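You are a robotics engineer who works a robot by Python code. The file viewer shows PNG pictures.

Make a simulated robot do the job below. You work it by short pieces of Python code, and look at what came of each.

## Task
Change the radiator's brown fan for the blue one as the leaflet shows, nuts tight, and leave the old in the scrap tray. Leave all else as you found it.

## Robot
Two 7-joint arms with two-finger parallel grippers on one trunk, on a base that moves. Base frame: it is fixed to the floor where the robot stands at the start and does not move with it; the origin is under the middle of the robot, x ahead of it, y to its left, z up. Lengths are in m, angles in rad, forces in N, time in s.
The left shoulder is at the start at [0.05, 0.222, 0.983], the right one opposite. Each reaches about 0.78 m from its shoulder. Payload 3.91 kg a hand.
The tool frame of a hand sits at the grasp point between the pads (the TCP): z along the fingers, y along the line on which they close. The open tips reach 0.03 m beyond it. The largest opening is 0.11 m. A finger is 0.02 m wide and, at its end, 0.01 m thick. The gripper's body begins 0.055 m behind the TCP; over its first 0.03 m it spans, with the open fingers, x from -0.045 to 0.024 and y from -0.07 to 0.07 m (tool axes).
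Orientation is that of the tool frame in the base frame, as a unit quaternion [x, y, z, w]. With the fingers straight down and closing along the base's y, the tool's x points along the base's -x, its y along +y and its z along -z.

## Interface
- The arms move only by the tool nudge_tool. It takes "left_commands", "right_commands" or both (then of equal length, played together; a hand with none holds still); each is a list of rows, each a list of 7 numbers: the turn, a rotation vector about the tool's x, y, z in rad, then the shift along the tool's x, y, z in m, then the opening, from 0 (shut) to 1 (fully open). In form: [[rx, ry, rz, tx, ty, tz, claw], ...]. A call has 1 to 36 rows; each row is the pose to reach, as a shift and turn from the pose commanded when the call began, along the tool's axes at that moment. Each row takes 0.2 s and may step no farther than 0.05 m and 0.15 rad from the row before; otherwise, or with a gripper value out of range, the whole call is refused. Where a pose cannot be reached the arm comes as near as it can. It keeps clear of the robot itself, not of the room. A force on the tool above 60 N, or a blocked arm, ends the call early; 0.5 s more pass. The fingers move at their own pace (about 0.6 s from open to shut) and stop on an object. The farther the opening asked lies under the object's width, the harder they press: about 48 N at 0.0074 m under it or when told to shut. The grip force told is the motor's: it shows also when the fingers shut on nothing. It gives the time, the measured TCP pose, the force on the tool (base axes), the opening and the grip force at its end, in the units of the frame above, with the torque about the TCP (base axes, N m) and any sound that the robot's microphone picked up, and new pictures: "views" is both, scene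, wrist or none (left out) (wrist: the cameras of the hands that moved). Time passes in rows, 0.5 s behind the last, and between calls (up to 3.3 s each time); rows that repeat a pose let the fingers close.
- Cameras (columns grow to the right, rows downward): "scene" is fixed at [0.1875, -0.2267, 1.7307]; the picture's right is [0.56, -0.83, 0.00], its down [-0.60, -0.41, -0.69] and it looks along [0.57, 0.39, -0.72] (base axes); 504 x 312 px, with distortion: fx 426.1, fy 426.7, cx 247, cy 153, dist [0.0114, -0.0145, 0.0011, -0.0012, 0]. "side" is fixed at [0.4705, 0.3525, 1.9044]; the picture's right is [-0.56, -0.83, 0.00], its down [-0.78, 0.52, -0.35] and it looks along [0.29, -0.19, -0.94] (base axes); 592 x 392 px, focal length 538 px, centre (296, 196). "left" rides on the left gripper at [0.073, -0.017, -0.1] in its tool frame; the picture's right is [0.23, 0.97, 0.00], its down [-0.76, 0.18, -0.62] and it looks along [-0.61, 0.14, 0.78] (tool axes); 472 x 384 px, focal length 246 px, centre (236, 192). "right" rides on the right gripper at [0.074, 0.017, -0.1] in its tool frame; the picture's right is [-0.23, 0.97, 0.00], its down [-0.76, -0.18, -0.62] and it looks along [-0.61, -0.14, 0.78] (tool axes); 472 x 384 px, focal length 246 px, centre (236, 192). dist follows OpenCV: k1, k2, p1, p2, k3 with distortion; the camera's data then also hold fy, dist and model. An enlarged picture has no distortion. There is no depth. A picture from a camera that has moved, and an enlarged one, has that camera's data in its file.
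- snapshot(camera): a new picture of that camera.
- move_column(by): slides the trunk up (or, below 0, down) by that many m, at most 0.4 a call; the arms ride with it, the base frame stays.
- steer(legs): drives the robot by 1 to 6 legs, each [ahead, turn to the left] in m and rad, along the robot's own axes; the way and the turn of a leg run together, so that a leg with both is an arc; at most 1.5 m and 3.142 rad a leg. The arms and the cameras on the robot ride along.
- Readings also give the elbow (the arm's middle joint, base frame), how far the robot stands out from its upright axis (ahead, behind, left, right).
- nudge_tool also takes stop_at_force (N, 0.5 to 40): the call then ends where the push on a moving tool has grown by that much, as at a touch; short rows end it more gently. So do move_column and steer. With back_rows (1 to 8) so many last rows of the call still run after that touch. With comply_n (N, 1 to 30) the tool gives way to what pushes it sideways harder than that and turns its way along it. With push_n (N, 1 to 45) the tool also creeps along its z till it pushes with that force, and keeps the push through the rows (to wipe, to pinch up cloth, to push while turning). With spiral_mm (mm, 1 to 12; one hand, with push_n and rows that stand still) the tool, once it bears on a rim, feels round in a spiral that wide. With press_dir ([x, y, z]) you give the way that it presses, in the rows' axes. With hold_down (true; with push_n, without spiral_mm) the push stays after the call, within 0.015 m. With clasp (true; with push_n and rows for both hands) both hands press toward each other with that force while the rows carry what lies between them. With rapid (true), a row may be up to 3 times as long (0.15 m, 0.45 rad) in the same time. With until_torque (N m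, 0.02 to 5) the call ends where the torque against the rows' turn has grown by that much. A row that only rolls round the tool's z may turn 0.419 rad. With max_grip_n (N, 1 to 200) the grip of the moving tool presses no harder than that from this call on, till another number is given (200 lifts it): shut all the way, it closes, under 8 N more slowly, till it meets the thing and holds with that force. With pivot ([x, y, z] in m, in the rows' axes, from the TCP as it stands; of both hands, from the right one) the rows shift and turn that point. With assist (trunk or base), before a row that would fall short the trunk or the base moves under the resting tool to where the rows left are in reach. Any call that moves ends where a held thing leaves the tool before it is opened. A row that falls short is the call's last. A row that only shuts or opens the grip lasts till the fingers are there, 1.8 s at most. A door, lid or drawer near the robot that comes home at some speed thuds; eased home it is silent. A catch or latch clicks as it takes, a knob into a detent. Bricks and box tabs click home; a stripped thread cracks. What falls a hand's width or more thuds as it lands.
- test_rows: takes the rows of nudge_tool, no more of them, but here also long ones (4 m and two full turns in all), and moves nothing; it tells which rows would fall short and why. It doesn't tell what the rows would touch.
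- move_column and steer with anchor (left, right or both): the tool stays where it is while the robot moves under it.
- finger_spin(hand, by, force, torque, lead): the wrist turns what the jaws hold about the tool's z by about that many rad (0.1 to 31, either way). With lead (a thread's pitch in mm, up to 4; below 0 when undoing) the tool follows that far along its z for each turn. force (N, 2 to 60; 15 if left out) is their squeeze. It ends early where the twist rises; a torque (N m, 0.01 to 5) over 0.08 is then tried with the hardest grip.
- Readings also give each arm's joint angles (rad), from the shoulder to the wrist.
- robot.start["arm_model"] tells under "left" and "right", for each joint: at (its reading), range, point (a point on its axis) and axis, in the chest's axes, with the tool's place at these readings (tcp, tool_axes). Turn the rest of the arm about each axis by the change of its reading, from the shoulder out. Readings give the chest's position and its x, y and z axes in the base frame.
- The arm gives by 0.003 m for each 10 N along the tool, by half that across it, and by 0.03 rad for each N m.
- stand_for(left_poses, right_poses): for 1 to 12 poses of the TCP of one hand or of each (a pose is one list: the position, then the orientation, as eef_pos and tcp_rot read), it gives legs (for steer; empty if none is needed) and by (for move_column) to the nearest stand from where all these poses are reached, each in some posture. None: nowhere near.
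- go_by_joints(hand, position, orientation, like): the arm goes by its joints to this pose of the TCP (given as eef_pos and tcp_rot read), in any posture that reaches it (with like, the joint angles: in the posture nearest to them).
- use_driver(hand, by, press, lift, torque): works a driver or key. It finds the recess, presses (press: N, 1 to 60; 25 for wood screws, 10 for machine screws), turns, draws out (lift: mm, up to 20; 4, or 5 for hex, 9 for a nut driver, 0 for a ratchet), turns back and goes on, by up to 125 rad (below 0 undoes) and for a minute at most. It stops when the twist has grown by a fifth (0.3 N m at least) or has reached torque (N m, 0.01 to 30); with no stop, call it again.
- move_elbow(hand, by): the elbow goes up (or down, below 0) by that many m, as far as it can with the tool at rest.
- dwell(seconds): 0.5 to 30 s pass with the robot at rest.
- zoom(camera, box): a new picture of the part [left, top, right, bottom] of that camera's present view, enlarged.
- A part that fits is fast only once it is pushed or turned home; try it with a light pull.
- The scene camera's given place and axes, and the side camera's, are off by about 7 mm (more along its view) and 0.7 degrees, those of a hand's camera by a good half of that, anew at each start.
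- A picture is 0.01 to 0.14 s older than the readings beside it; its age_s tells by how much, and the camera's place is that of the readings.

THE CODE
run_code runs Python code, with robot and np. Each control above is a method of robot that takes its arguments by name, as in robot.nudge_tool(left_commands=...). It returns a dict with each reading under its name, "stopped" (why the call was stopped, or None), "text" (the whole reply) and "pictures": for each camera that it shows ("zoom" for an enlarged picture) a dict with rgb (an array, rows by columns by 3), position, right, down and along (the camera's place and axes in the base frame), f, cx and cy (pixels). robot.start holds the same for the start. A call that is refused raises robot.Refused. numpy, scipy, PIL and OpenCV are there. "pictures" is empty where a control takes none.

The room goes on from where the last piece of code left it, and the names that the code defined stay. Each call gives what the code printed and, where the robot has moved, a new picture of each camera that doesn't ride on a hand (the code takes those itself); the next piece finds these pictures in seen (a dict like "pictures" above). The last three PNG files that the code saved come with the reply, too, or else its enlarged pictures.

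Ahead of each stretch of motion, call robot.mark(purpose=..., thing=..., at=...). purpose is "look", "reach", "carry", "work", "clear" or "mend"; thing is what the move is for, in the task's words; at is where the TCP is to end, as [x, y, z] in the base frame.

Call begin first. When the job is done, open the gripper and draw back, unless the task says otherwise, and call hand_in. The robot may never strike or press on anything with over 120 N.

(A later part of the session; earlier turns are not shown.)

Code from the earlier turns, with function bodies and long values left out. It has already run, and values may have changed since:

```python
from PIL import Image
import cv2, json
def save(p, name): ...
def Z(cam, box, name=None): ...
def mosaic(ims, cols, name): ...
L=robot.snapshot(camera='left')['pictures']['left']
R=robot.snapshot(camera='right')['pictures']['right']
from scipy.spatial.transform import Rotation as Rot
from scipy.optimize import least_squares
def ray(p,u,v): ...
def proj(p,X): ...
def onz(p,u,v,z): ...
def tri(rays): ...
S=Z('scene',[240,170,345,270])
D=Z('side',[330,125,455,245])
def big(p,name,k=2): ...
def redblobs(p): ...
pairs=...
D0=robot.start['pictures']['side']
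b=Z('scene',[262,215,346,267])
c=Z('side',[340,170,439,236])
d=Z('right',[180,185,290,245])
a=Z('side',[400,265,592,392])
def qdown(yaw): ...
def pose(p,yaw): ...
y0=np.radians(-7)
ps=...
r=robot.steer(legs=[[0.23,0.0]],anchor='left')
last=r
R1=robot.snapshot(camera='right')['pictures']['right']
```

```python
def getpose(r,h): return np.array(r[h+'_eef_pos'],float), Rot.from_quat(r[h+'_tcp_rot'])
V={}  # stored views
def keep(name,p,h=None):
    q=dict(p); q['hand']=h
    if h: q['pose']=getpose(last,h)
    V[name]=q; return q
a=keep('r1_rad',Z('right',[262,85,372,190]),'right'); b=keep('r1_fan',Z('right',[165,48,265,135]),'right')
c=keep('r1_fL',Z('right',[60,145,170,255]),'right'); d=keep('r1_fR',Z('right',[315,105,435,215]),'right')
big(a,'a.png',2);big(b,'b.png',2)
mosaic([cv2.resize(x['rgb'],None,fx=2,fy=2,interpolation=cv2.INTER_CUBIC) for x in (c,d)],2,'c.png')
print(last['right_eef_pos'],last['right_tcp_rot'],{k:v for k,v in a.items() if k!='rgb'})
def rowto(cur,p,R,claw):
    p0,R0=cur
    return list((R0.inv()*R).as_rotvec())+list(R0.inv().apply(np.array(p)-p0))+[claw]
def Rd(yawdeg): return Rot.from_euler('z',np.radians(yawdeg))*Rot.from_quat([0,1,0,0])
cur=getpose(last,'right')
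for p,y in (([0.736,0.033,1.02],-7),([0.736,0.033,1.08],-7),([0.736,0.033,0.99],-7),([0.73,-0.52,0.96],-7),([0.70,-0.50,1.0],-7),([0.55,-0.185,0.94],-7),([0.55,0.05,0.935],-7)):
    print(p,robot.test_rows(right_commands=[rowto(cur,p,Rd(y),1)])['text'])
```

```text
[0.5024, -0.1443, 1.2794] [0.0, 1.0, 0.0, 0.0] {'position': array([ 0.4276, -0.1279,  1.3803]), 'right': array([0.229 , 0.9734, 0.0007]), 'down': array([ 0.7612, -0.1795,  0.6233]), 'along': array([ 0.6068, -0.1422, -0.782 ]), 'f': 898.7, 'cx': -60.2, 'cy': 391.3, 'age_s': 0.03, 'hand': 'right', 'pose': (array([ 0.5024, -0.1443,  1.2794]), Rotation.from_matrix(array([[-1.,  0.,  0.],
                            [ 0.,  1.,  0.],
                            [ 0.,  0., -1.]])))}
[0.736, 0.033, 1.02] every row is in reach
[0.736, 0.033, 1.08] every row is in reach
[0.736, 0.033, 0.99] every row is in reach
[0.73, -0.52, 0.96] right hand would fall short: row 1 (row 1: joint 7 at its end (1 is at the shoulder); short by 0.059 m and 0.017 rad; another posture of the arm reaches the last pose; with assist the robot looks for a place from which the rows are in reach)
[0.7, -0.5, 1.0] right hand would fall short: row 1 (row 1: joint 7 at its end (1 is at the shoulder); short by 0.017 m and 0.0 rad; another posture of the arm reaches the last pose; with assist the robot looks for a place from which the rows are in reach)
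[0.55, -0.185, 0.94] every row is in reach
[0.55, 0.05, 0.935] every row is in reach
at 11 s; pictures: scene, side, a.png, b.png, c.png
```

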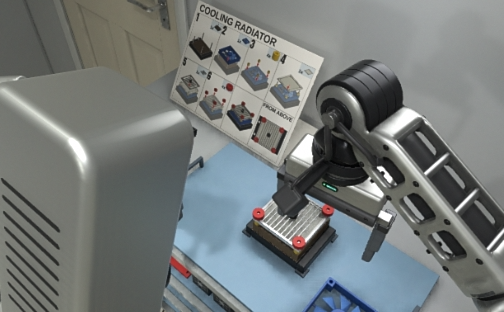

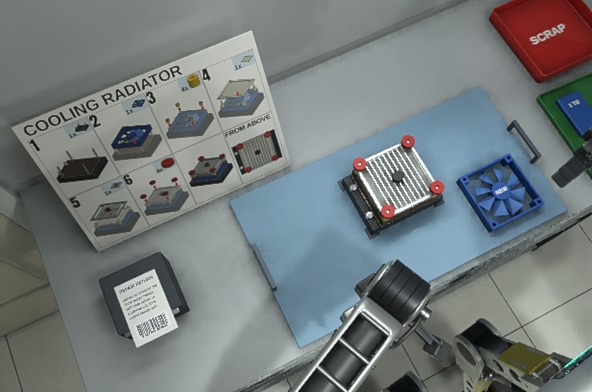

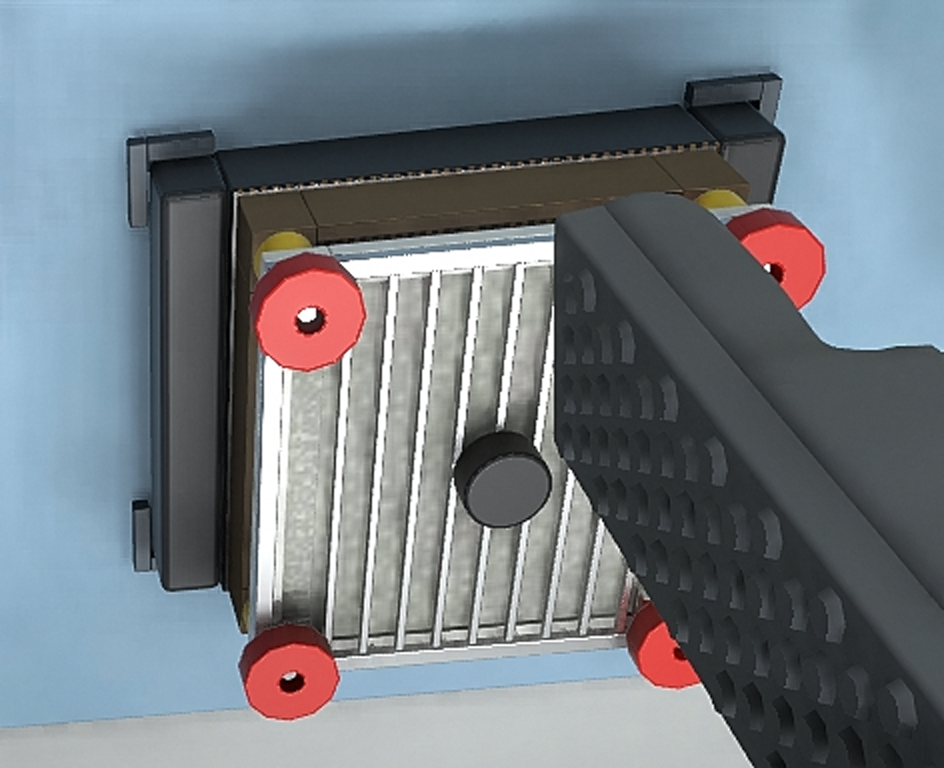

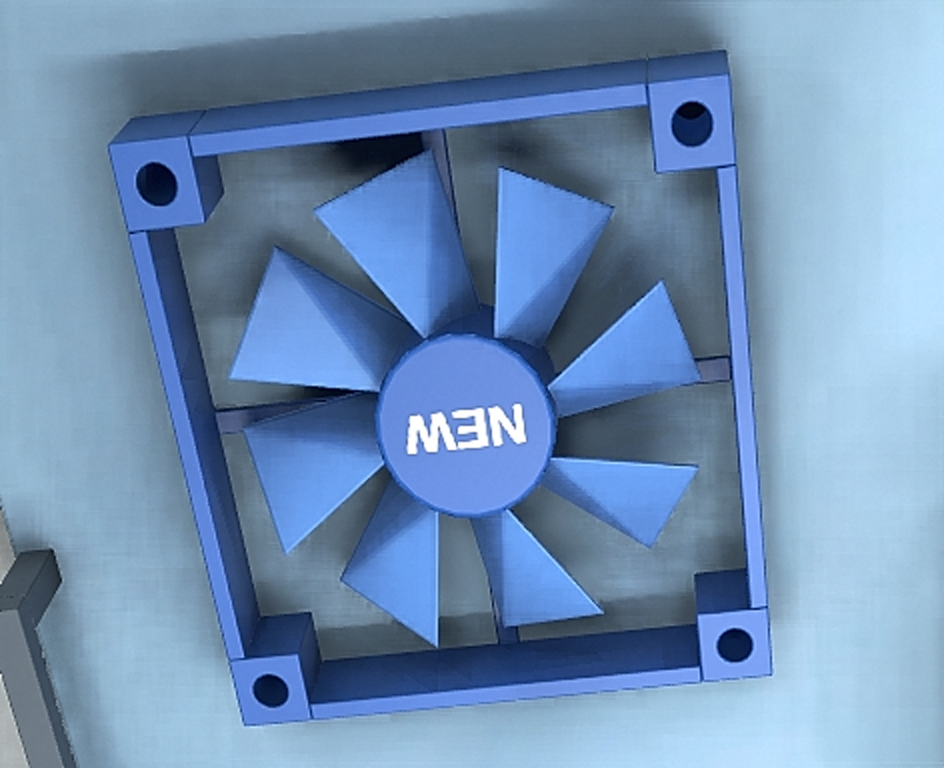

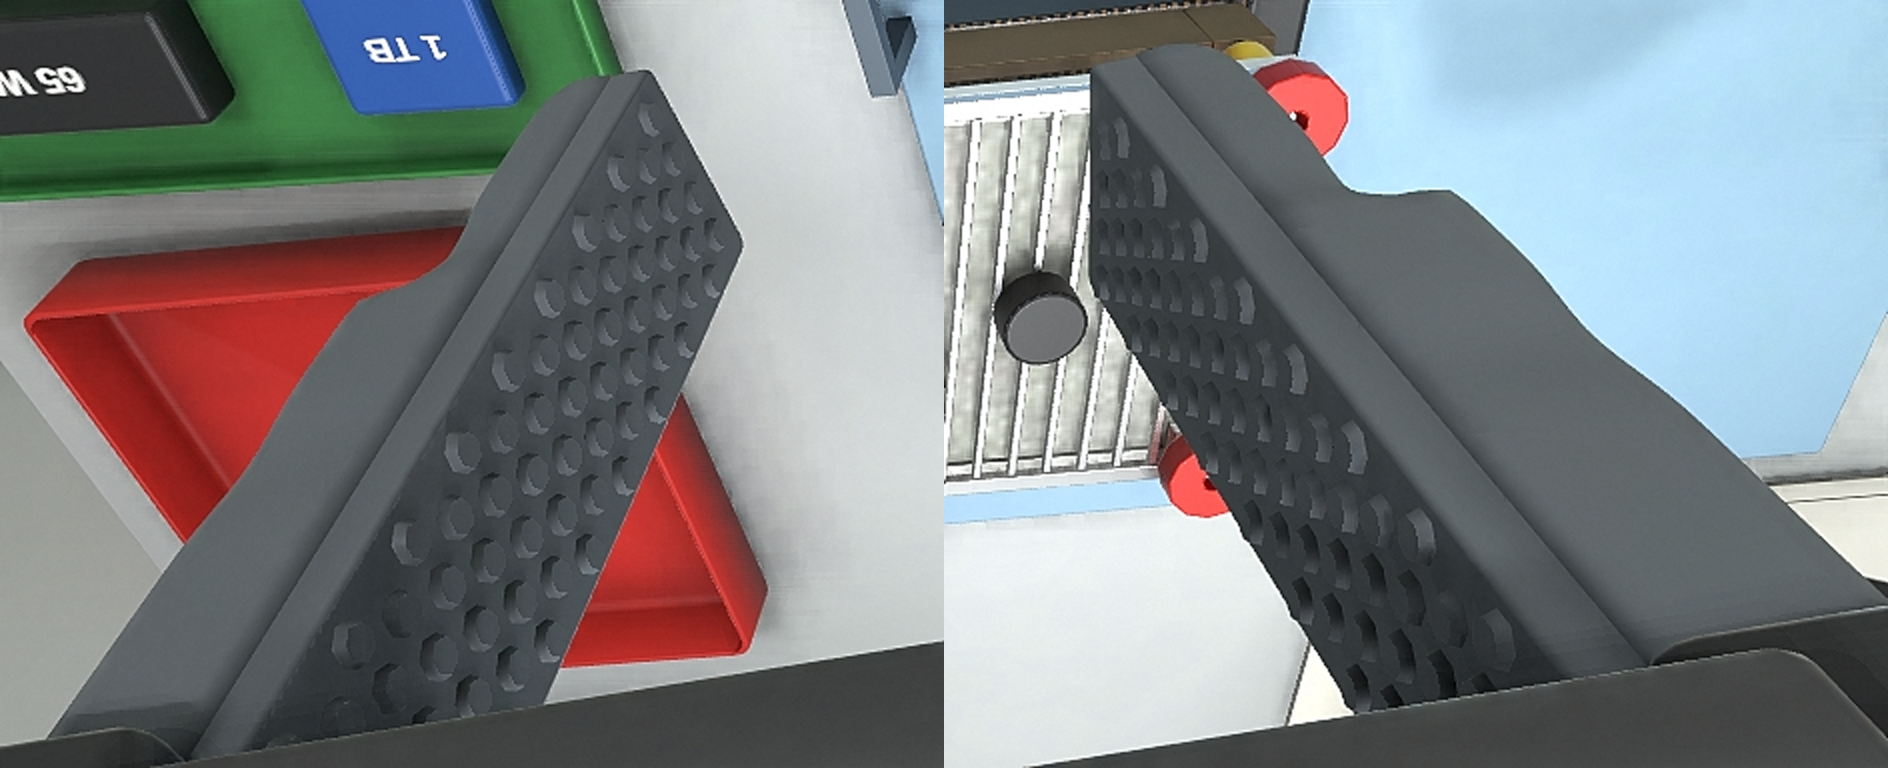

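```python
def camtool(p,pose):
    p0,R0=pose
    M=np.stack([p['right'],p['down'],p['along']],1)
    return R0.inv().apply(p['position']-p0), R0.inv()*Rot.from_matrix(M)
for p,ps in ((R,getpose(robot.start,'right')),(R1,getpose(last,'right')),(V['r1_fan'],getpose(last,'right')),(L,getpose(robot.start,'left'))):
    t,Rc=camtool(p,ps);print(t,Rc.as_matrix().T.ravel())
zs=[keep('r1_c%d'%i,Z('right',b),'right') for i,b in enumerate(([105,145,184,209],[305,100,384,164],[60,195,139,259],[350,150,429,214]))]
mosaic([cv2.resize(x['rgb'],None,fx=2,fy=2,interpolation=cv2.INTER_CUBIC) for x in zs],2,'a.png')
```

```text
[ 0.0754  0.0171 -0.1014] [-0.2274  0.9738 -0.0002 -0.7622 -0.1782 -0.6223 -0.606  -0.1414  0.7828]
[ 0.0748  0.0164 -0.1009] [-0.229   0.9734 -0.0007 -0.7611 -0.1795 -0.6233 -0.6068 -0.1422  0.782 ]
[ 0.0748  0.0164 -0.1009] [-0.229   0.9734 -0.0007 -0.7611 -0.1795 -0.6233 -0.6068 -0.1422  0.782 ]
[ 0.073  -0.0179 -0.0988] [ 0.2266  0.974   0.0014 -0.7622  0.1782 -0.6223 -0.6064  0.1399  0.7828]
at 11 s; pictures: a.png
```

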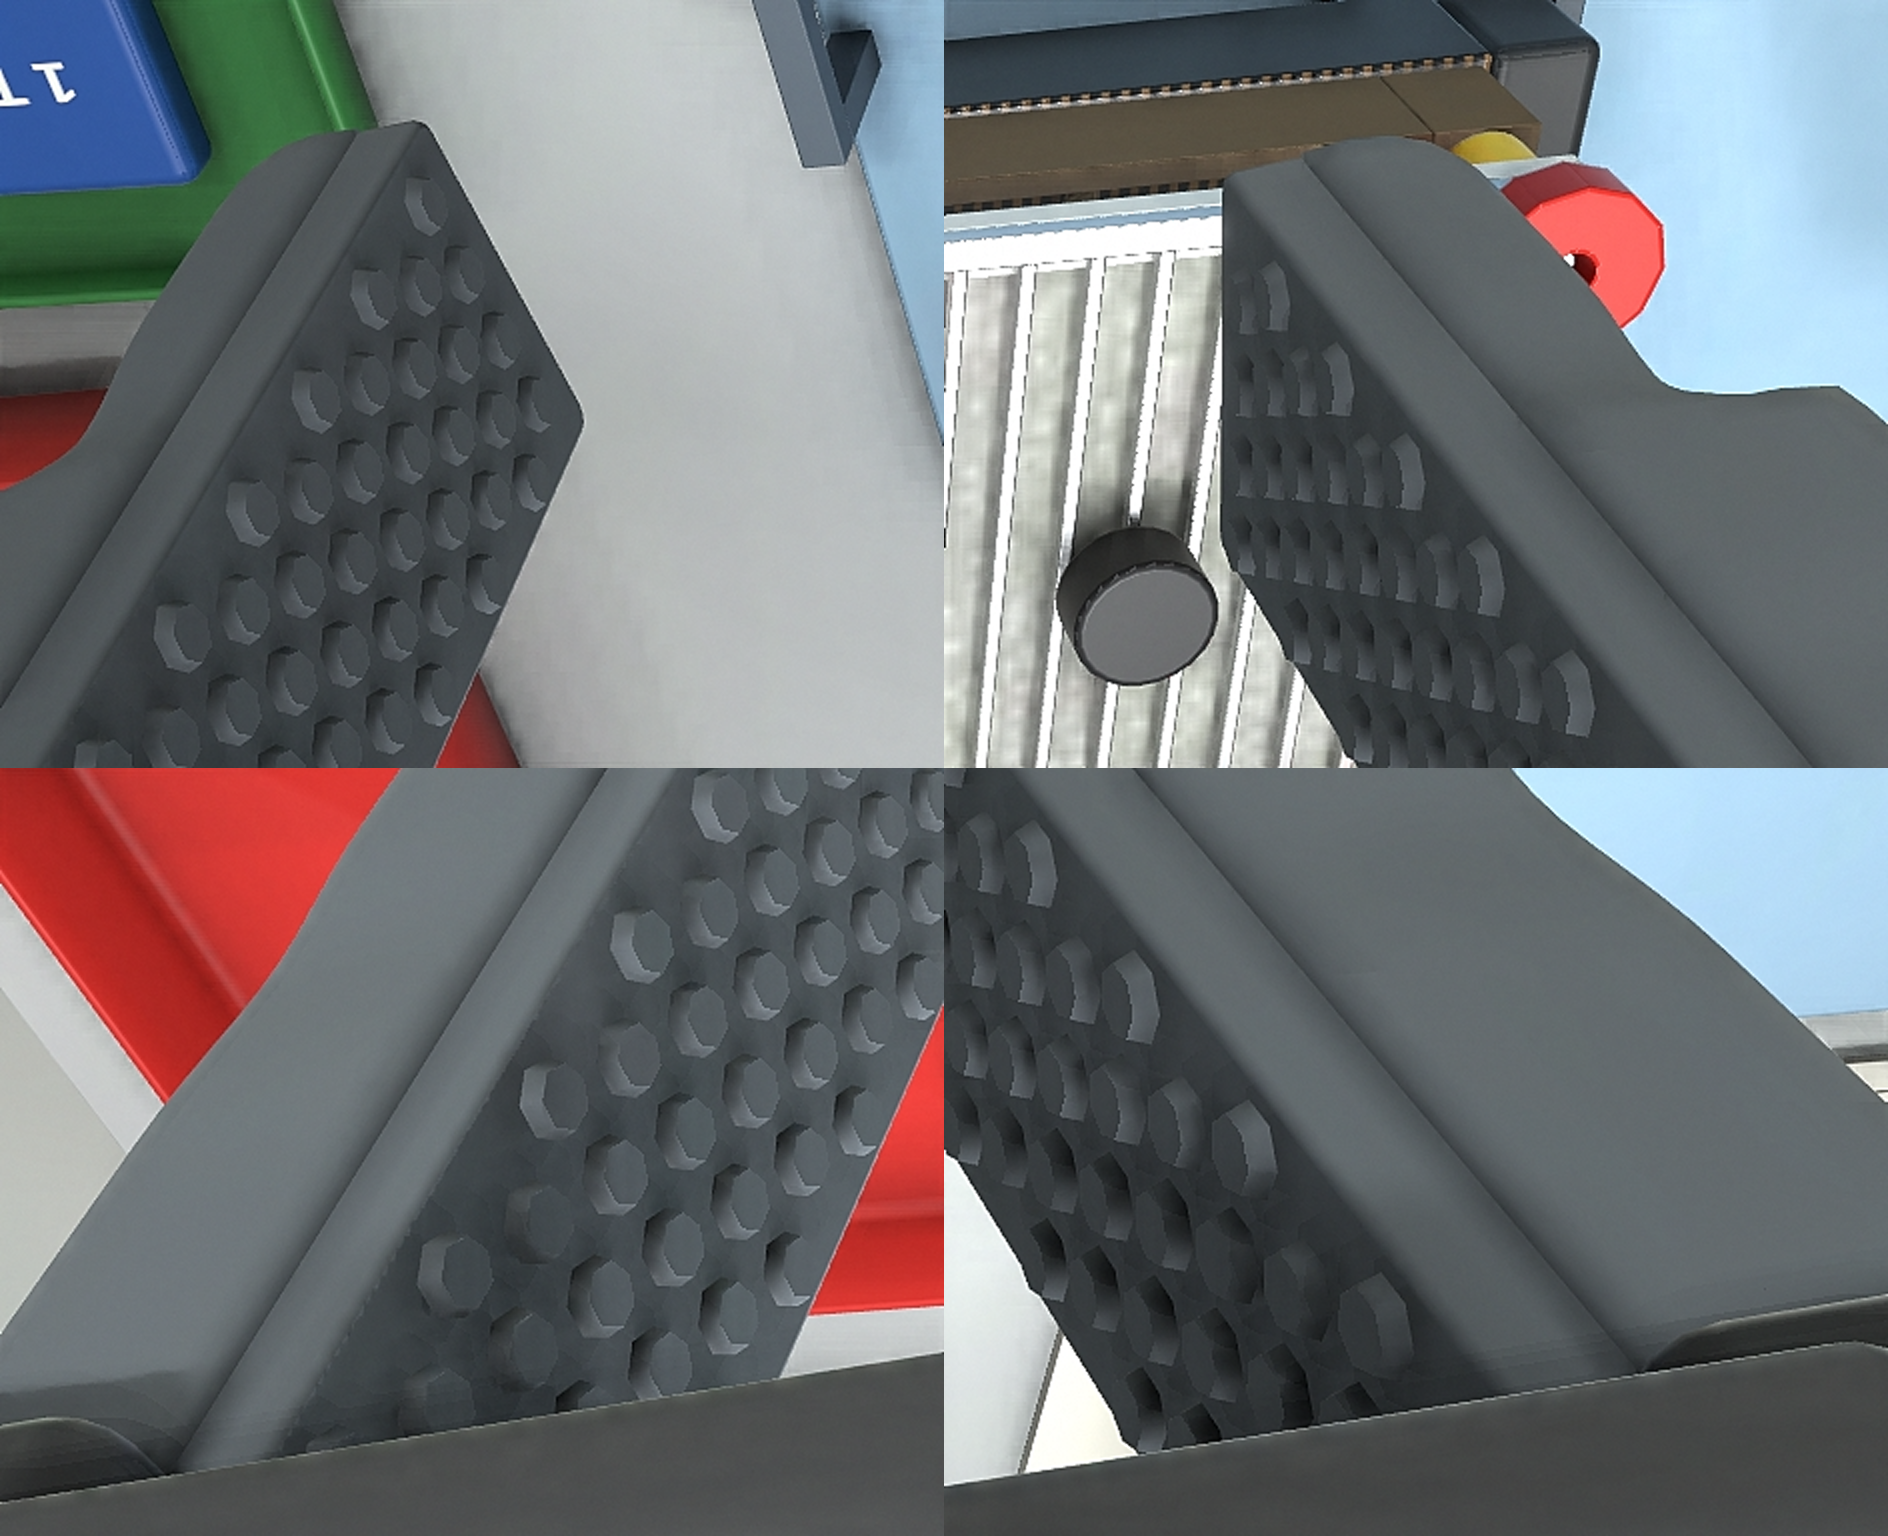

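```python
tR0=np.array([0.0748,0.0166,-0.1009]); RR0=camtool(R1,getpose(last,'right'))[1]
def nrm(p,u,v): return np.array([(u-p['cx'])/p['f'],(v-p['cy'])/p['f'],1.0])
obs=[(zs[0],(424,118),-1,+1),(zs[0],(587,418),-1,-1),(zs[1],(1223-944,182),1,1),(zs[1],(1220-944,552),1,-1)]
for p,uv,sy,sx in obs:
    d=RR0.apply(nrm(p,uv[0]/2,uv[1]/2)); X=tR0+d*(sy*0.055-tR0[1])/d[1]; X2=tR0+d*(0.03-tR0[2])/d[2]; print(sy,sx,X,X2)
lines=[(zs[0],(410,150),-1,1),(zs[0],(55,760),-1,1),(zs[2],(275,1450-768),-1,1),(zs[0],(436,766),-1,-1),(zs[2],(782,1376-768),-1,-1),(zs[1],(1250-944,235),1,1),(zs[1],(1695-944,765),1,1),(zs[3],(1515-944,1385-768),1,1)]
for p,uv,sy,sx in lines:
    d=RR0.apply(nrm(p,uv[0]/2,uv[1]/2)); X=tR0+d*(sy*0.055-tR0[1])/d[1]; print(sy,sx,X)
A=V['r1_rad'];B=V['r1_fan']
for k,uv,Sd in (('NR',(310.5,319.5),pairs['NR']),('FR',(291.5,681),pairs['FR']),('knob',(508,488),pairs['knob'])):
    u,v=uv[0]/2,uv[1]/2
    print(k,tri([ray(A,u,v),ray(D,*Sd[1])]),tri([ray(A,u,v),ray(S,*Sd[0])]))
for z in (0.925,0.93,0.935):
    P=[onz(B,u/2,v/2,z) for u,v in ((157,184),(692,124),(734.5,646),(270,691))]
    print(z,np.mean(P,0),[round(np.linalg.norm(P[i]-P[i-1]),4) for i in range(4)],[round(np.degrees(np.arctan2(*(P[i]-P[i-1])[1::-1])),2) for i in range(4)])
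```

```text
-1 1 [ 0.0164 -0.055   0.0263] [ 0.0147 -0.0571  0.03  ]
-1 -1 [-0.0023 -0.055   0.0263] [-0.0045 -0.0571  0.03  ]
1 1 [0.0124 0.055  0.0331] [0.0139 0.0541 0.03  ]
1 -1 [-0.0077  0.055   0.0337] [-0.0054  0.0539  0.03  ]
-1 1 [ 0.0161 -0.055   0.0237]
-1 1 [ 0.0158 -0.055  -0.0199]
-1 1 [ 0.016  -0.055  -0.0439]
-1 -1 [-0.0025 -0.055  -0.0008]
-1 -1 [-0.0027 -0.055  -0.0262]
1 1 [0.0115 0.055  0.0289]
1 1 [ 0.0132  0.055  -0.0192]
1 1 [ 0.0133  0.055  -0.0418]
NR (array([ 0.6269, -0.0681,  0.974 ]), [np.float64(0.0014677218797266892), np.float64(0.0014677218797268302)]) (array([ 0.5557, -0.0867,  1.1154]), [np.float64(0.0036735529688458647), np.float64(0.003673552968845964)])
FR (array([ 0.7314, -0.0817,  0.9749]), [np.float64(0.0019392847694671145), np.float64(0.0019392847694670863)]) (array([ 0.6255, -0.0985,  1.1263]), [np.float64(0.005088031705594633), np.float64(0.005088031705594431)])
knob (array([ 0.6855, -0.0223,  0.9723]), [np.float64(0.001559048222691822), np.float64(0.001559048222691737)]) (array([ 0.4259, -0.1257,  1.3788]), [np.float64(0.003060219588762857), np.float64(0.003060219588762942)])
0.925 [ 0.5571 -0.1987  0.925 ] [np.float64(0.103), np.float64(0.103), np.float64(0.103), np.float64(0.103)] [np.float64(172.48), np.float64(82.52), np.float64(-7.5), np.float64(-97.49)]
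0.93 [ 0.5557 -0.1979  0.93  ] [np.float64(0.1019), np.float64(0.1019), np.float64(0.1019), np.float64(0.1019)] [np.float64(172.48), np.float64(82.52), np.float64(-7.5), np.float64(-97.49)]
0.935 [ 0.5543 -0.1971  0.935 ] [np.float64(0.1007), np.float64(0.1007), np.float64(0.1008), np.float64(0.1008)] [np.float64(172.48), np.float64(82.52), np.float64(-7.5), np.float64(-97.49)]
at 11 s; pictures: none, as the robot has not moved
```

```python
def fing_res(x,t0,R0,obs,lines,hw=0.055):
    t=t0+x[:3]; Rc=Rot.from_rotvec(x[3:6])*R0; a=x[6]; res=[]
    def pr(X):
        d=Rc.inv().apply(np.array(X)-t); return d[:2]/d[2]
    for p,uv,sy,sx in obs:
        res+=list((pr([sx*a,sy*hw,0.03])-nrm(p,uv[0]/2,uv[1]/2)[:2])/0.0015)
    for p,uv,sy,sx in lines:
        q1,q2=pr([sx*a,sy*hw,0.03]),pr([sx*a,sy*hw,-0.04]); n=np.array([q2[1]-q1[1],q1[0]-q2[0]]);n/=np.linalg.norm(n)
        res.append(n@(nrm(p,uv[0]/2,uv[1]/2)[:2]-q1)/0.004)
    res+=list(x[:3]/0.004)+list(x[3:6]/0.006)+[(a-0.01)/0.0005]
    return np.array(res)
fobsR,flinesR=obs,lines
s=least_squares(fing_res,np.r_[np.zeros(6),0.01],args=(tR0,RR0,obs,lines));print(s.x,s.fun)
CAL={'right':(tR0+s.x[:3],Rot.from_rotvec(s.x[3:6])*RR0)}
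def calp(q,cal=None,pose=None):
    t,Rc=cal or CAL[q['hand']]; p0,R0=pose or q['pose']
    M=(R0*Rc).as_matrix(); o=dict(q); o.update(position=p0+R0.apply(t),right=M[:,0],down=M[:,1],along=M[:,2]); return o
A=calp(V['r1_rad']);B=calp(V['r1_fan'])
for z in (0.91,0.92,0.925,0.93):
    P=[onz(B,u/2,v/2,z) for u,v in ((157,184),(692,124),(734.5,646),(270,691))]
    print(z,np.mean(P,0),[round(np.linalg.norm(P[i]-P[i-1]),4) for i in range(4)],[round(np.degrees(np.arctan2(*(P[i]-P[i-1])[1::-1])),2) for i in range(4)])
for z in (0.975,0.98,0.985,0.99):
    P=[onz(A,u/2,v/2,z) for u,v in ((310.5,319.5),(291.5,681),(770,272))]
    print(z,P,np.linalg.norm(P[0]-P[1]),np.linalg.norm(P[0]-P[2]))
```

```text
[-0.0052  0.0001  0.0011 -0.0043  0.0002 -0.0084  0.0096] [ 0.4895  0.1885  0.0734  0.5608  0.0094 -0.3668  0.0194 -0.2181  0.1706  0.667  -0.0327 -0.0006  0.0636 -1.0924  0.5381  0.5944 -1.2912  0.0265
  0.2784 -0.7224  0.0333 -1.3925 -0.8509]
0.91 [ 0.5666 -0.1973  0.91  ] [np.float64(0.106), np.float64(0.106), np.float64(0.1061), np.float64(0.106)] [np.float64(172.97), np.float64(82.95), np.float64(-7.02), np.float64(-97.11)]
0.92 [ 0.5638 -0.1958  0.92  ] [np.float64(0.1037), np.float64(0.1038), np.float64(0.1038), np.float64(0.1038)] [np.float64(172.97), np.float64(82.95), np.float64(-7.02), np.float64(-97.11)]
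0.925 [ 0.5624 -0.1951  0.925 ] [np.float64(0.1026), np.float64(0.1026), np.float64(0.1027), np.float64(0.1027)] [np.float64(172.97), np.float64(82.95), np.float64(-7.02), np.float64(-97.11)]
0.93 [ 0.5609 -0.1944  0.93  ] [np.float64(0.1015), np.float64(0.1015), np.float64(0.1016), np.float64(0.1015)] [np.float64(172.97), np.float64(82.95), np.float64(-7.02), np.float64(-97.11)]
0.975 [array([ 0.632 , -0.0652,  0.975 ]), array([ 0.7372, -0.0783,  0.975 ]), array([0.6441, 0.0411, 0.975 ])] 0.1060760333072499 0.1069570386378105
0.98 [array([ 0.6295, -0.066 ,  0.98  ]), array([ 0.7335, -0.0789,  0.98  ]), array([0.6415, 0.039 , 0.98  ])] 0.10476381601050294 0.10563392283366987
0.985 [array([ 0.627 , -0.0668,  0.985 ]), array([ 0.7297, -0.0795,  0.985 ]), array([0.6389, 0.0369, 0.985 ])] 0.10345159871375587 0.10431080702952922
0.99 [array([ 0.6246, -0.0675,  0.99  ]), array([ 0.7259, -0.0801,  0.99  ]), array([0.6363, 0.0348, 0.99  ])] 0.1021393814170089 0.10298769122538856
at 11 s; pictures: none, as the robot has not moved
```

```python
from scipy.spatial.transform import Slerp
CMD={h:getpose(last,h) for h in ('left','right')}
CLAW={'left':1.0,'right':1.0}
def plan(h,wps,vmax=0.04,wmax=0.13,blend=0.03,n=None,acc=0.014,end_slow=None):
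    """wps: list of (pos, Rot or None, width m or None). Smooth path through/near the waypoints."""
    P=[CMD[h][0]];Rs=[CMD[h][1]];C=[CLAW[h]]
    for w in wps:
        P.append(np.array(w[0],float));Rs.append(w[1] if len(w)>1 and w[1] is not None else Rs[-1]);C.append(min(1,w[2]/0.11) if len(w)>2 and w[2] is not None else C[-1])
    P=np.array(P)
    Ls=[max(np.linalg.norm(P[i+1]-P[i]),(Rs[i].inv()*Rs[i+1]).magnitude()*vmax/wmax,1e-5) for i in range(len(P)-1)]
    s=np.r_[0,np.cumsum(Ls)]; sl=Slerp(s,Rot.concatenate(Rs))
    def pos(x):
        for i in range(1,len(P)-1):
            b=min(blend,0.45*Ls[i-1],0.45*Ls[i])
            if abs(x-s[i])<b:
                a=P[i]+(P[i-1]-P[i])*b/Ls[i-1]; c=P[i]+(P[i+1]-P[i])*b/Ls[i]; t=(x-s[i]+b)/(2*b)
                return (1-t)**2*a+2*t*(1-t)*P[i]+t*t*c
        return np.array([np.interp(x,s,P[:,k]) for k in range(3)])
    if n is None:
        n=1
        while True:
            st=np.array([min(vmax,acc*(k+0.6),(end_slow or acc)*(n-k-0.4)) for k in range(n)])
            if st.sum()>=s[-1]:break
            n+=1
    st=np.array([min(vmax,acc*(k+0.6),(end_slow or acc)*(n-k-0.4)) for k in range(n)])
    xs=np.minimum(np.cumsum(st)/st.sum()*s[-1],s[-1])
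    return [(pos(x),sl(x),float(np.interp(x,s,C))) for x in xs]
def brief(r,hs=('right',)):
    for h in hs:
        p,Rm=getpose(r,h); e=(Rm*CMD[h][1].inv()).as_rotvec()
        print(h,'t',r['t'],'pos',p,'err mm',np.round((p-CMD[h][0])*1000,1),'rot',np.round(e,3),'F',r[h+'_force'],'M',r[h+'_moment'],'w',r[h+'_gripper_width'],'gf',r[h+'_gripper_force'],'j7',r[h+'_joint angles'][6])
    extra=[l for l in r['text'].split('\n') if not l.startswith(('t:','left_','right_','trunk travel','robot x','stands out','chest '))]
    extra+=[l for l in r['text'].split('\n') if 'mean' in l and l.startswith(tuple(hs))]
    if extra:print('   ',extra)
def run(poses,test=False,quiet=False,**kw):
    """poses: {hand:[(p,R,claw),...]}"""
    global last
    n=max(len(v) for v in poses.values()); args={}
    for h,v in poses.items():
        v=list(v)+[v[-1]]*(n-len(v)); args[h+'_commands']=[[float(x) for x in rowto(CMD[h],*q)] for q in v]
    if test: return robot.test_rows(**args)['text']
    r=robot.nudge_tool(**args,views='none',**kw); last=r
    for h,v in poses.items():
        CLAW[h]=v[-1][2]
        if r['stopped'] or any(k in kw for k in('push_n','comply_n','spiral_mm')): CMD[h]=getpose(r,h)
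        else: CMD[h]=(np.array(v[-1][0]),v[-1][1])
    if not quiet: brief(r,tuple(poses))
    return r
pr_=plan('right',[([0.615,-0.06,1.13],Rd(-7),0.07)])
pl_=plan('left',[([0.50,0.29,1.12],Rd(-7),None)],n=len(pr_))
print(len(pr_),run({'right':pr_,'left':pl_},test=True))
robot.mark(purpose='reach',thing='near right nut',at=[0.628,-0.066,1.005])
r=run({'right':pr_,'left':pl_})
R2=keep('r2',robot.snapshot(camera='right')['pictures']['right'],'right'); big(R2,'a.png',2)
print(camtool(R2,getpose(last,'right'))[0], r['right_joint angles'], r['right_elbow'], r['chest position'])
```

```text
8 every row is in reach
right t 13.1 pos [ 0.6149 -0.0588  1.1297] err mm [-0.1  1.2 -0.3] rot [-0.004  0.     0.004] F [-0.6, 0.2, 0.9] M [0.0, 0.01, -0.01] w 0.0697 gf 0.0 j7 -1.836
left t 13.1 pos [0.4995 0.2875 1.119 ] err mm [-0.5 -2.5 -1. ] rot [-0.004  0.002  0.006] F [-0.4, 0.7, 0.0] M [-0.02, -0.02, 0.04] w 0.1099 gf 0.0 j7 -2.295
    ["left joints allow a turn about the tool's z of: [0.698, -5.411]", "right joints allow a turn about the tool's z of: [5.236, -1.222]", 'stops so far: 1']
[ 0.0739  0.0155 -0.1008] [2.082, 0.396, -1.721, 1.611, -1.1, 1.613, -1.836] [0.4887, -0.321, 1.2996] [0.1939, 0.0003, 1.1632]
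at 13 s; pictures: scene, side, a.png
```

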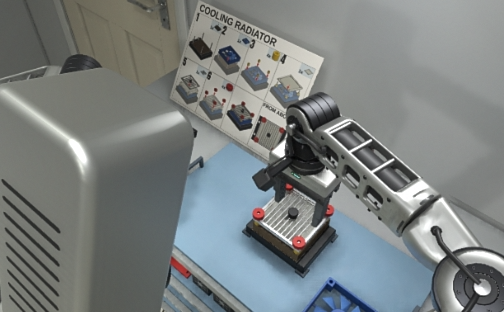

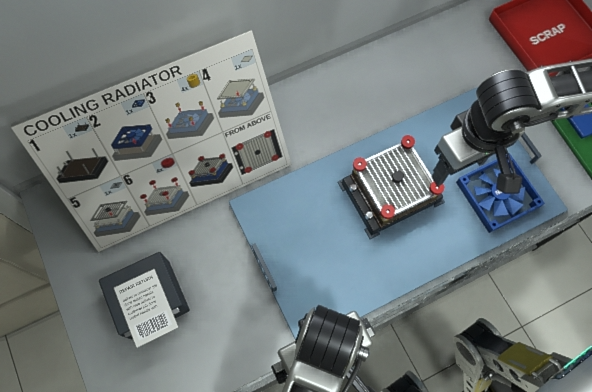

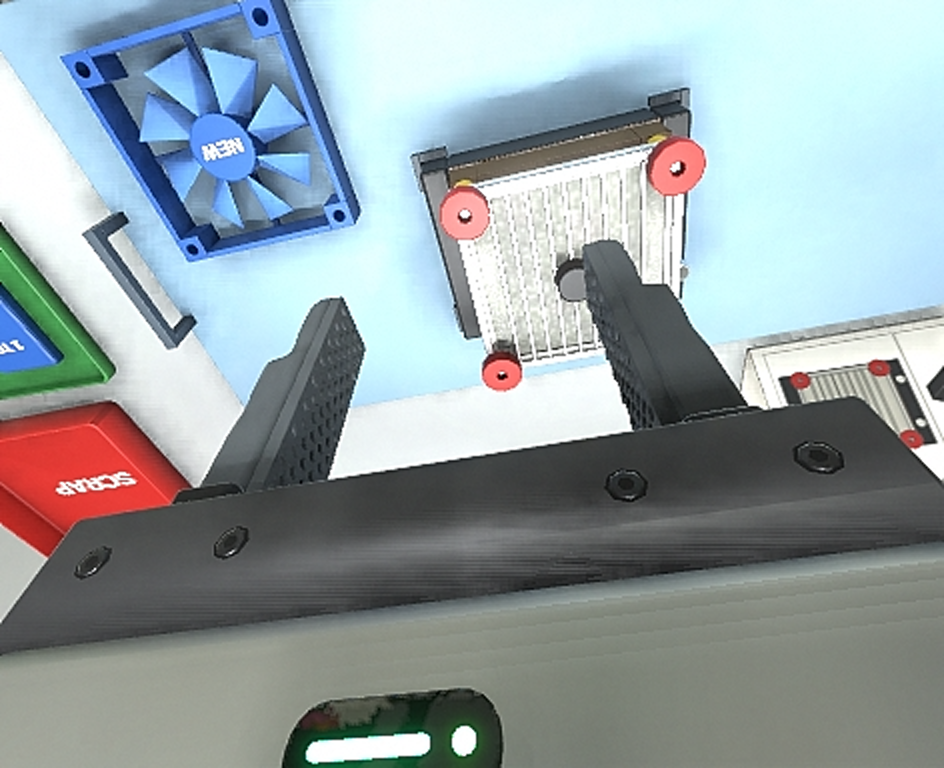

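```python
def zat(name,h,uv,w=79):
    hh=w*384/472
    u=min(max(uv[0],w/2),472-w/2); v=min(max(uv[1],hh/2),384-hh/2)
    return keep(name,Z(h,[round(u-w/2),round(v-hh/2),round(u-w/2)+w,round(v-hh/2)+round(hh)]),h)
def holefit(p,uv,rad,draw=None,thr=None):
    """ellipse of a hole in a uniformly coloured face, near pixel uv; rad: rough radius px"""
    a=cv2.GaussianBlur(p['rgb'].astype(np.float32),(0,0),0.7)
    c=np.array(uv,float)
    for it in range(3):
        th=np.linspace(0,2*np.pi,72,endpoint=False)
        rr=np.arange(0.3*rad,1.75*rad,0.25)
        xs=c[0]+np.outer(np.cos(th),rr); ys=c[1]+np.outer(np.sin(th),rr)
        prof=cv2.remap(a,xs.astype(np.float32),ys.astype(np.float32),cv2.INTER_LINEAR)
        face=np.median(prof[:,-6:].reshape(-1,3),0)
        dist=np.linalg.norm(prof-face,axis=2); pts=[]
        for k in range(len(th)):
            mx=np.percentile(dist[k],85); t=thr or max(25,min(0.5*mx,55))
            idx=np.nonzero(dist[k]>t)[0]
            if len(idx) and idx[-1]<len(rr)-2: pts.append((xs[k,idx[-1]],ys[k,idx[-1]]))
        pts=np.array(pts,np.float32); e=cv2.fitEllipse(pts)
        for _ in range(2):
            d=(pts-e[0])@np.array([[np.cos(np.radians(e[2])),-np.sin(np.radians(e[2]))],[np.sin(np.radians(e[2])),np.cos(np.radians(e[2]))]])
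            er=np.abs(np.hypot(d[:,0]/e[1][0]*2,d[:,1]/e[1][1]*2)-1); pts2=pts[er<=np.percentile(er,85)]; e=cv2.fitEllipse(pts2)
        c=np.array(e[0])
    if draw is not None: cv2.ellipse(draw,e,(0,255,0),1)
    return c+0.5,e[1]   # +0.5: pixel centre convention
zz=[zat('r2_NR','right',(232,107)),zat('r2_NL','right',(338,83)),zat('r2_FR','right',(251,187)),keep('r2_fan',Z('right',[22,0,187,134]),'right'),zat('r2_fL','right',(165,170)),zat('r2_fR','right',(305,140))]
mosaic([z['rgb'] for z in zz],3,'a.png'); 
im=np.array(Image.open('a.png')); Image.fromarray(cv2.resize(im,None,fx=1.33,fy=1.33,interpolation=cv2.INTER_CUBIC)).save('a.png')
for z in zz: print(z['f'],z['cx'],z['cy'],z['age_s'])
```

```text
1468.1 262.9 699.8 0.031
1468.1 -370.4 843.2 0.031
1468.1 143.4 221.9 0.031
702.9 612.2 549.2 0.031
1468.1 657.2 323.4 0.031
1468.1 -179.2 502.7 0.031
at 13 s; pictures: a.png
```

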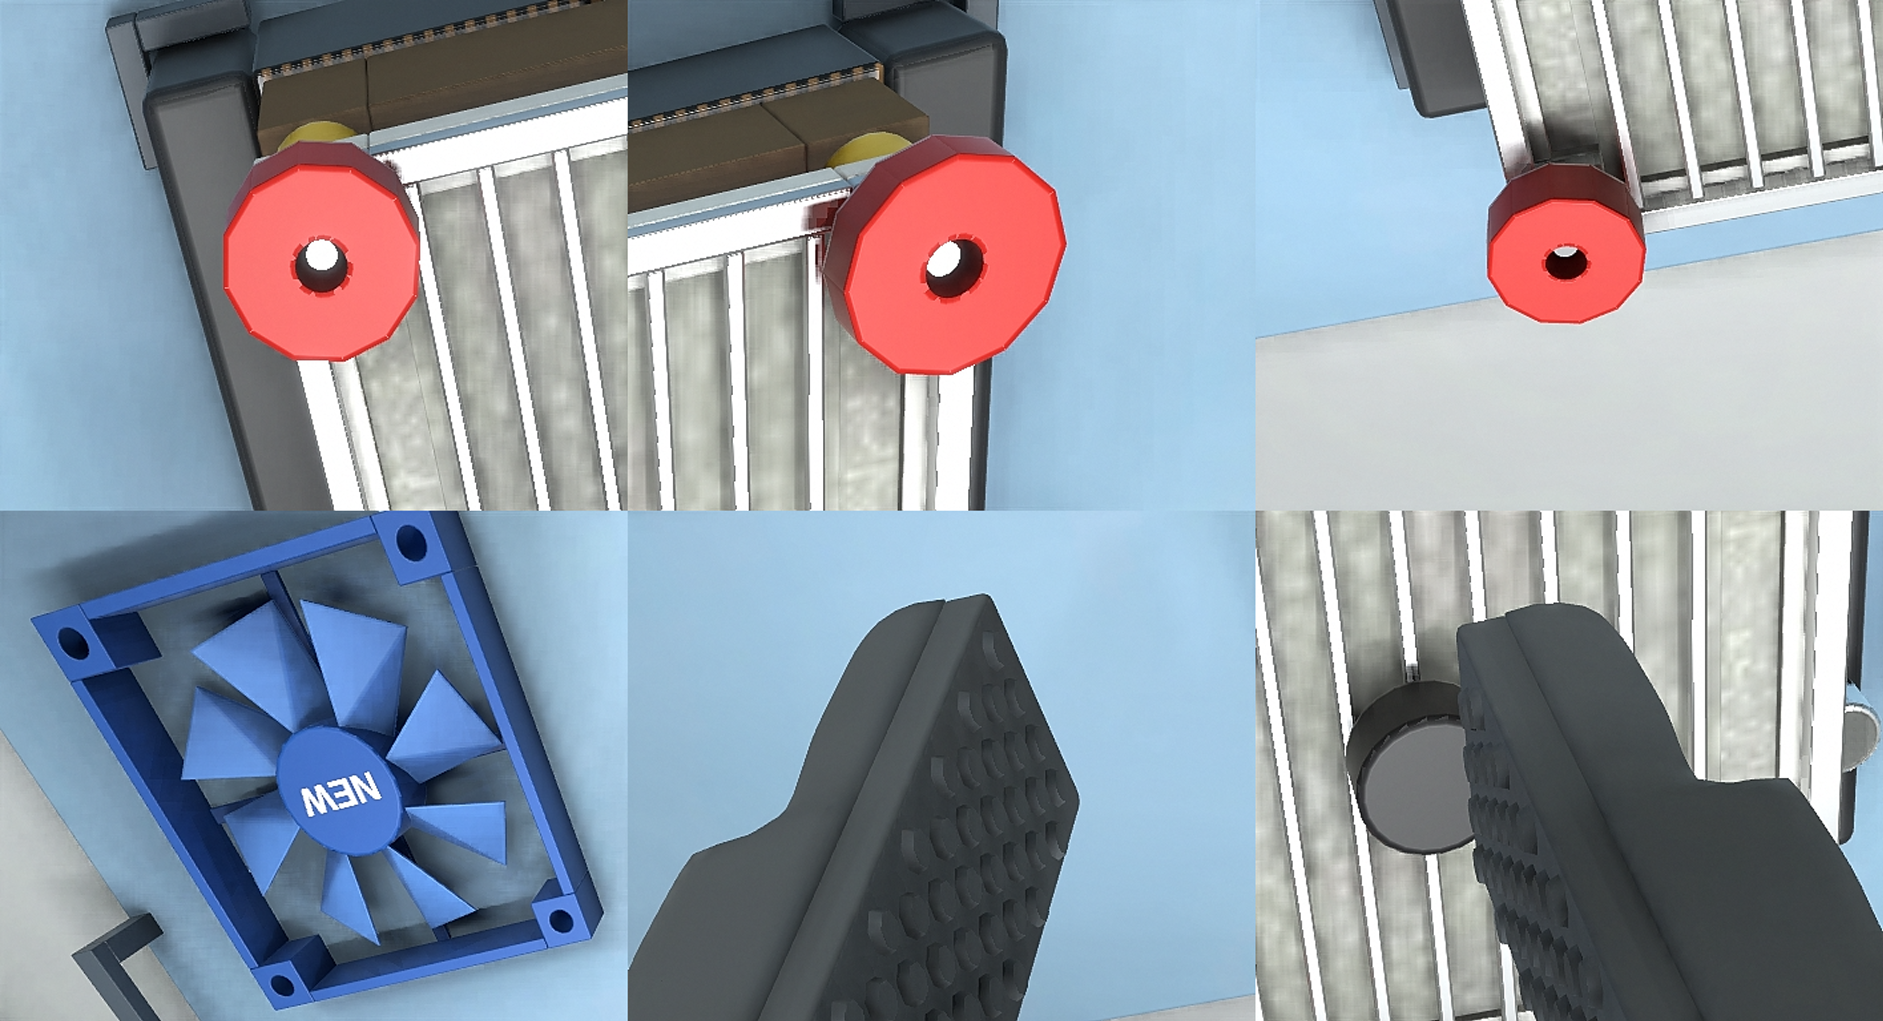

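```python
OBS=[] # (station, view, feature, uv)
def add(st,view,feat,uv,rad=None,draws=None,sig=0.6):
    p=V[view]
    if rad:
        d=draws.setdefault(view,p['rgb'].copy()) if draws is not None else None
        uv,ax=holefit(p,uv,rad,d); print(view,feat,uv,np.round(ax,1))
    OBS.append((st,view,feat,np.array(uv,float),sig)); return uv
dr={}
add('r1','r1_rad','nNR',(155,160),8,dr);add('r1','r1_rad','nFR',(145.5,340.5),6.5,dr)
for f,uv in zip(('fNR','fNL','fFL','fFR'),((157,184),(692,124),(734.5,646),(270,691))): add('r1','r1_fan',f,np.array(uv)/2,10,dr)
k=1.33
add('r2','r2_NR','nNR',(321/k,265/k),21,dr);add('r2','r2_NL','nNL',(955/k-472,268/k),22,dr);add('r2','r2_FR','nFR',(1566/k-944,263/k),15,dr)
for f,uv in zip(('fNR','fNL','fFL','fFR'),((73,644),(411,543),(561,921),(282,986))): add('r2','r2_fan',f,(uv[0]/k,uv[1]/k-384),11,dr)
mosaic(list(dr.values()),3,'a.png')
FING={'right':[(fobsR,flinesR,0.055),([(V['r2_fL'],((988/k-472)*2,(591/k-384)*2),-1,1),(V['r2_fL'],((1081/k-472)*2,(800/k-384)*2),-1,-1),(V['r2_fR'],((1457/k-944)*2,(625/k-384)*2),1,1)],[],0.035)]}
SG={'NR':(-1,-1),'NL':(-1,1),'FL':(1,1),'FR':(1,-1)}
def sq(c,yaw,pitch,key):
    s=np.array(SG[key])*pitch/2; return np.array([c[0]+s[0]*np.cos(yaw)-s[1]*np.sin(yaw),c[1]+s[0]*np.sin(yaw)+s[1]*np.cos(yaw),c[2]])
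def bundle(OBS,verbose=True):
    sts=sorted(set(o[0] for o in OBS)); P0={o[0]:V[o[1]]['pose'] for o in OBS}
    def unpack(x):
        cal=(tR0+x[:3],Rot.from_rotvec(x[3:6])*RR0)
        poses={s:(P0[s][0]+x[16+6*i:19+6*i],Rot.from_rotvec(x[19+6*i:22+6*i])*P0[s][1]) for i,s in enumerate(sts)}
        return cal,poses
    def res(x):
        cal,poses=unpack(x); out=[]
        for st,view,f,uv,sig in OBS:
            X=sq(x[7:10],x[10],x[15],f[1:]) if f[0]=='n' else sq(x[11:14],x[14],x[15],f[1:])
            out+=list((proj(calp(V[view],cal,poses[st]),X)-uv)/sig)
        for i,(ob,li,hw) in enumerate(FING['right']):
            rr=fing_res(x[:7],tR0,RR0,ob,li,hw); out+=list(rr if i==0 else rr[:-7])
        for i,s in enumerate(sts): out+=list(x[16+6*i:19+6*i]/0.0005)+list(x[19+6*i:22+6*i]/0.0015)
        return np.array(out)
    x0=np.r_[np.zeros(6),0.01,0.685,-0.02,0.98,-0.12,0.563,-0.195,0.92,-0.12,0.104,np.zeros(6*len(sts))]
    s=least_squares(res,x0,x_scale=0.001); x=s.x; sd=np.sqrt(np.diag(np.linalg.inv(s.jac.T@s.jac)))
    if verbose:
        print('cam',x[:7],sd[:7]);print('rad',x[7:10],np.degrees(x[10]),sd[7:11]);print('fan',x[11:14],np.degrees(x[14]),sd[11:15]);print('pitch',x[15],sd[15]);print('res',np.round(s.fun[:2*len(OBS)],1))
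        for i,st in enumerate(sts):print(st,x[16+6*i:22+6*i])
    return x,unpack(x)
xb,(cal,poses)=bundle(OBS)
```

```text
r1_rad nNR [155.3635 160.6966] [13.9 17. ]
r1_rad nFR [145.9648 341.3361] [10.3 13.9]
r1_fan fNR [78.4904 92.2066] [20.2 23.3]
r1_fan fNL [346.106   62.1299] [21.5 23.7]
r1_fan fFL [367.5324 322.8239] [17.8 19. ]
r1_fan fFR [135.4516 345.4688] [16.5 18.9]
r2_NR nNR [241.9035 200.8256] [44.4 46.1]
r2_NL nNL [245.8456 202.1743] [41.9 57. ]
r2_FR nFR [233.9717 197.4082] [27.4 35.4]
r2_fan fNR [ 55.5023 100.0292] [17.8 28.5]
r2_fan fNL [309.6361  24.4867] [21.5 29. ]
r2_fan fFL [422.2065 308.7968] [16.1 19.2]
r2_fan fFR [212.4832 357.3072] [13.5 19.6]
cam [-0.0048  0.0005  0.0017 -0.0022 -0.0041 -0.0068  0.0096] [0.0003 0.0004 0.0003 0.0019 0.002  0.0019 0.0001]
rad [ 0.6902 -0.0211  0.9803] -7.023994887016647 [0.001  0.0006 0.0014 0.0023]
fan [ 0.5674 -0.1977  0.9143] -7.040913754105768 [0.0008 0.0008 0.0018 0.0023]
pitch 0.10519511269264784 0.00047630985441851284
res [ 0.1 -0.1  0.1 -0.2 -0.1  0.2  0.1 -0.  -0.  -0.1 -0.1  0.2  0.2 -0.2 -0.2 -0.   0.1  0.4 -0.1 -0.1  0.2  0.   0.  -0.1 -0.  -0.2]
r1 [ 0.0001 -0.0001  0.     -0.0006 -0.0003  0.0005]
r2 [-0.0001  0.0001 -0.      0.0001 -0.0001 -0.0007]
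at 13 s; pictures: a.png
```

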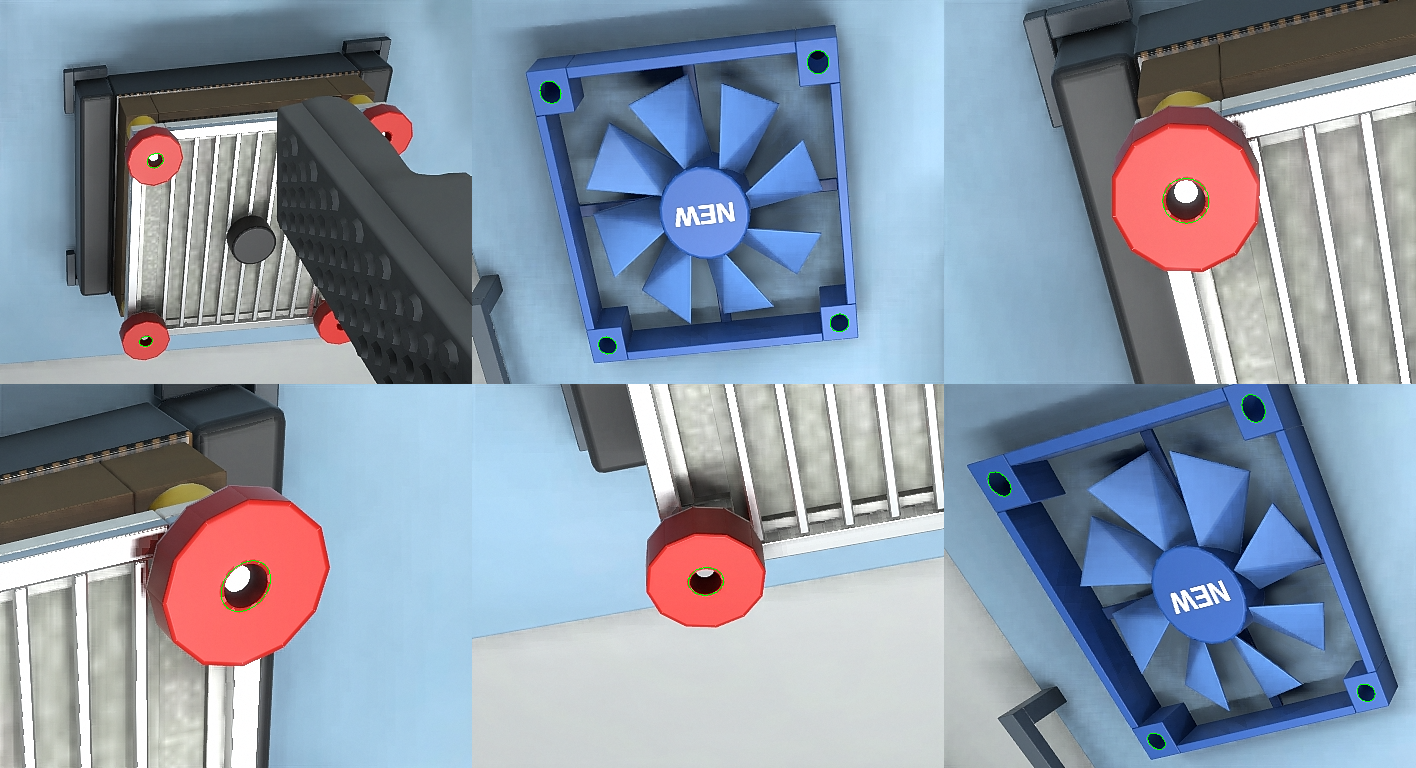

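```python
CAL['right']=cal
RC=xb[7:10].copy(); RY=xb[10]; PITCH=0.105
def toR(X,c=None,yaw=None):
    c=RC if c is None else c; yaw=RY if yaw is None else yaw
    d=np.array(X)-c; return np.array([d[0]*np.cos(yaw)+d[1]*np.sin(yaw),-d[0]*np.sin(yaw)+d[1]*np.cos(yaw),X[2]])
def fromR(u,v,z,c=None,yaw=None):
    c=RC if c is None else c; yaw=RY if yaw is None else yaw
    return np.array([c[0]+u*np.cos(yaw)-v*np.sin(yaw),c[1]+u*np.sin(yaw)+v*np.cos(yaw),z])
def onu(p,uv,u0,axis=0):
    o,d=ray(p,*uv); a=toR(o); b=toR(o+d); t=(u0-a[axis])/(b[axis]-a[axis]); return a+t*(b-a)
p=calp(V['r2_NR'],pose=poses['r2'])
for uv in ((222,262),(420,262),(322,362),(322,165)): print('nut top',toR(onz(p,uv[0]/k,uv[1]/k,RC[2])))
big(V['r2_NR'],'a.png',3); big(V['r2_NL'],'b.png',3); big(V['r2_FR'],'c.png',3)
```

```text
nut top [-0.056  -0.0649  0.9803]
nut top [-0.0505 -0.0402  0.9803]
nut top [-0.0402 -0.0555  0.9803]
nut top [-0.065  -0.0497  0.9803]
at 13 s; pictures: a.png, b.png, c.png
```

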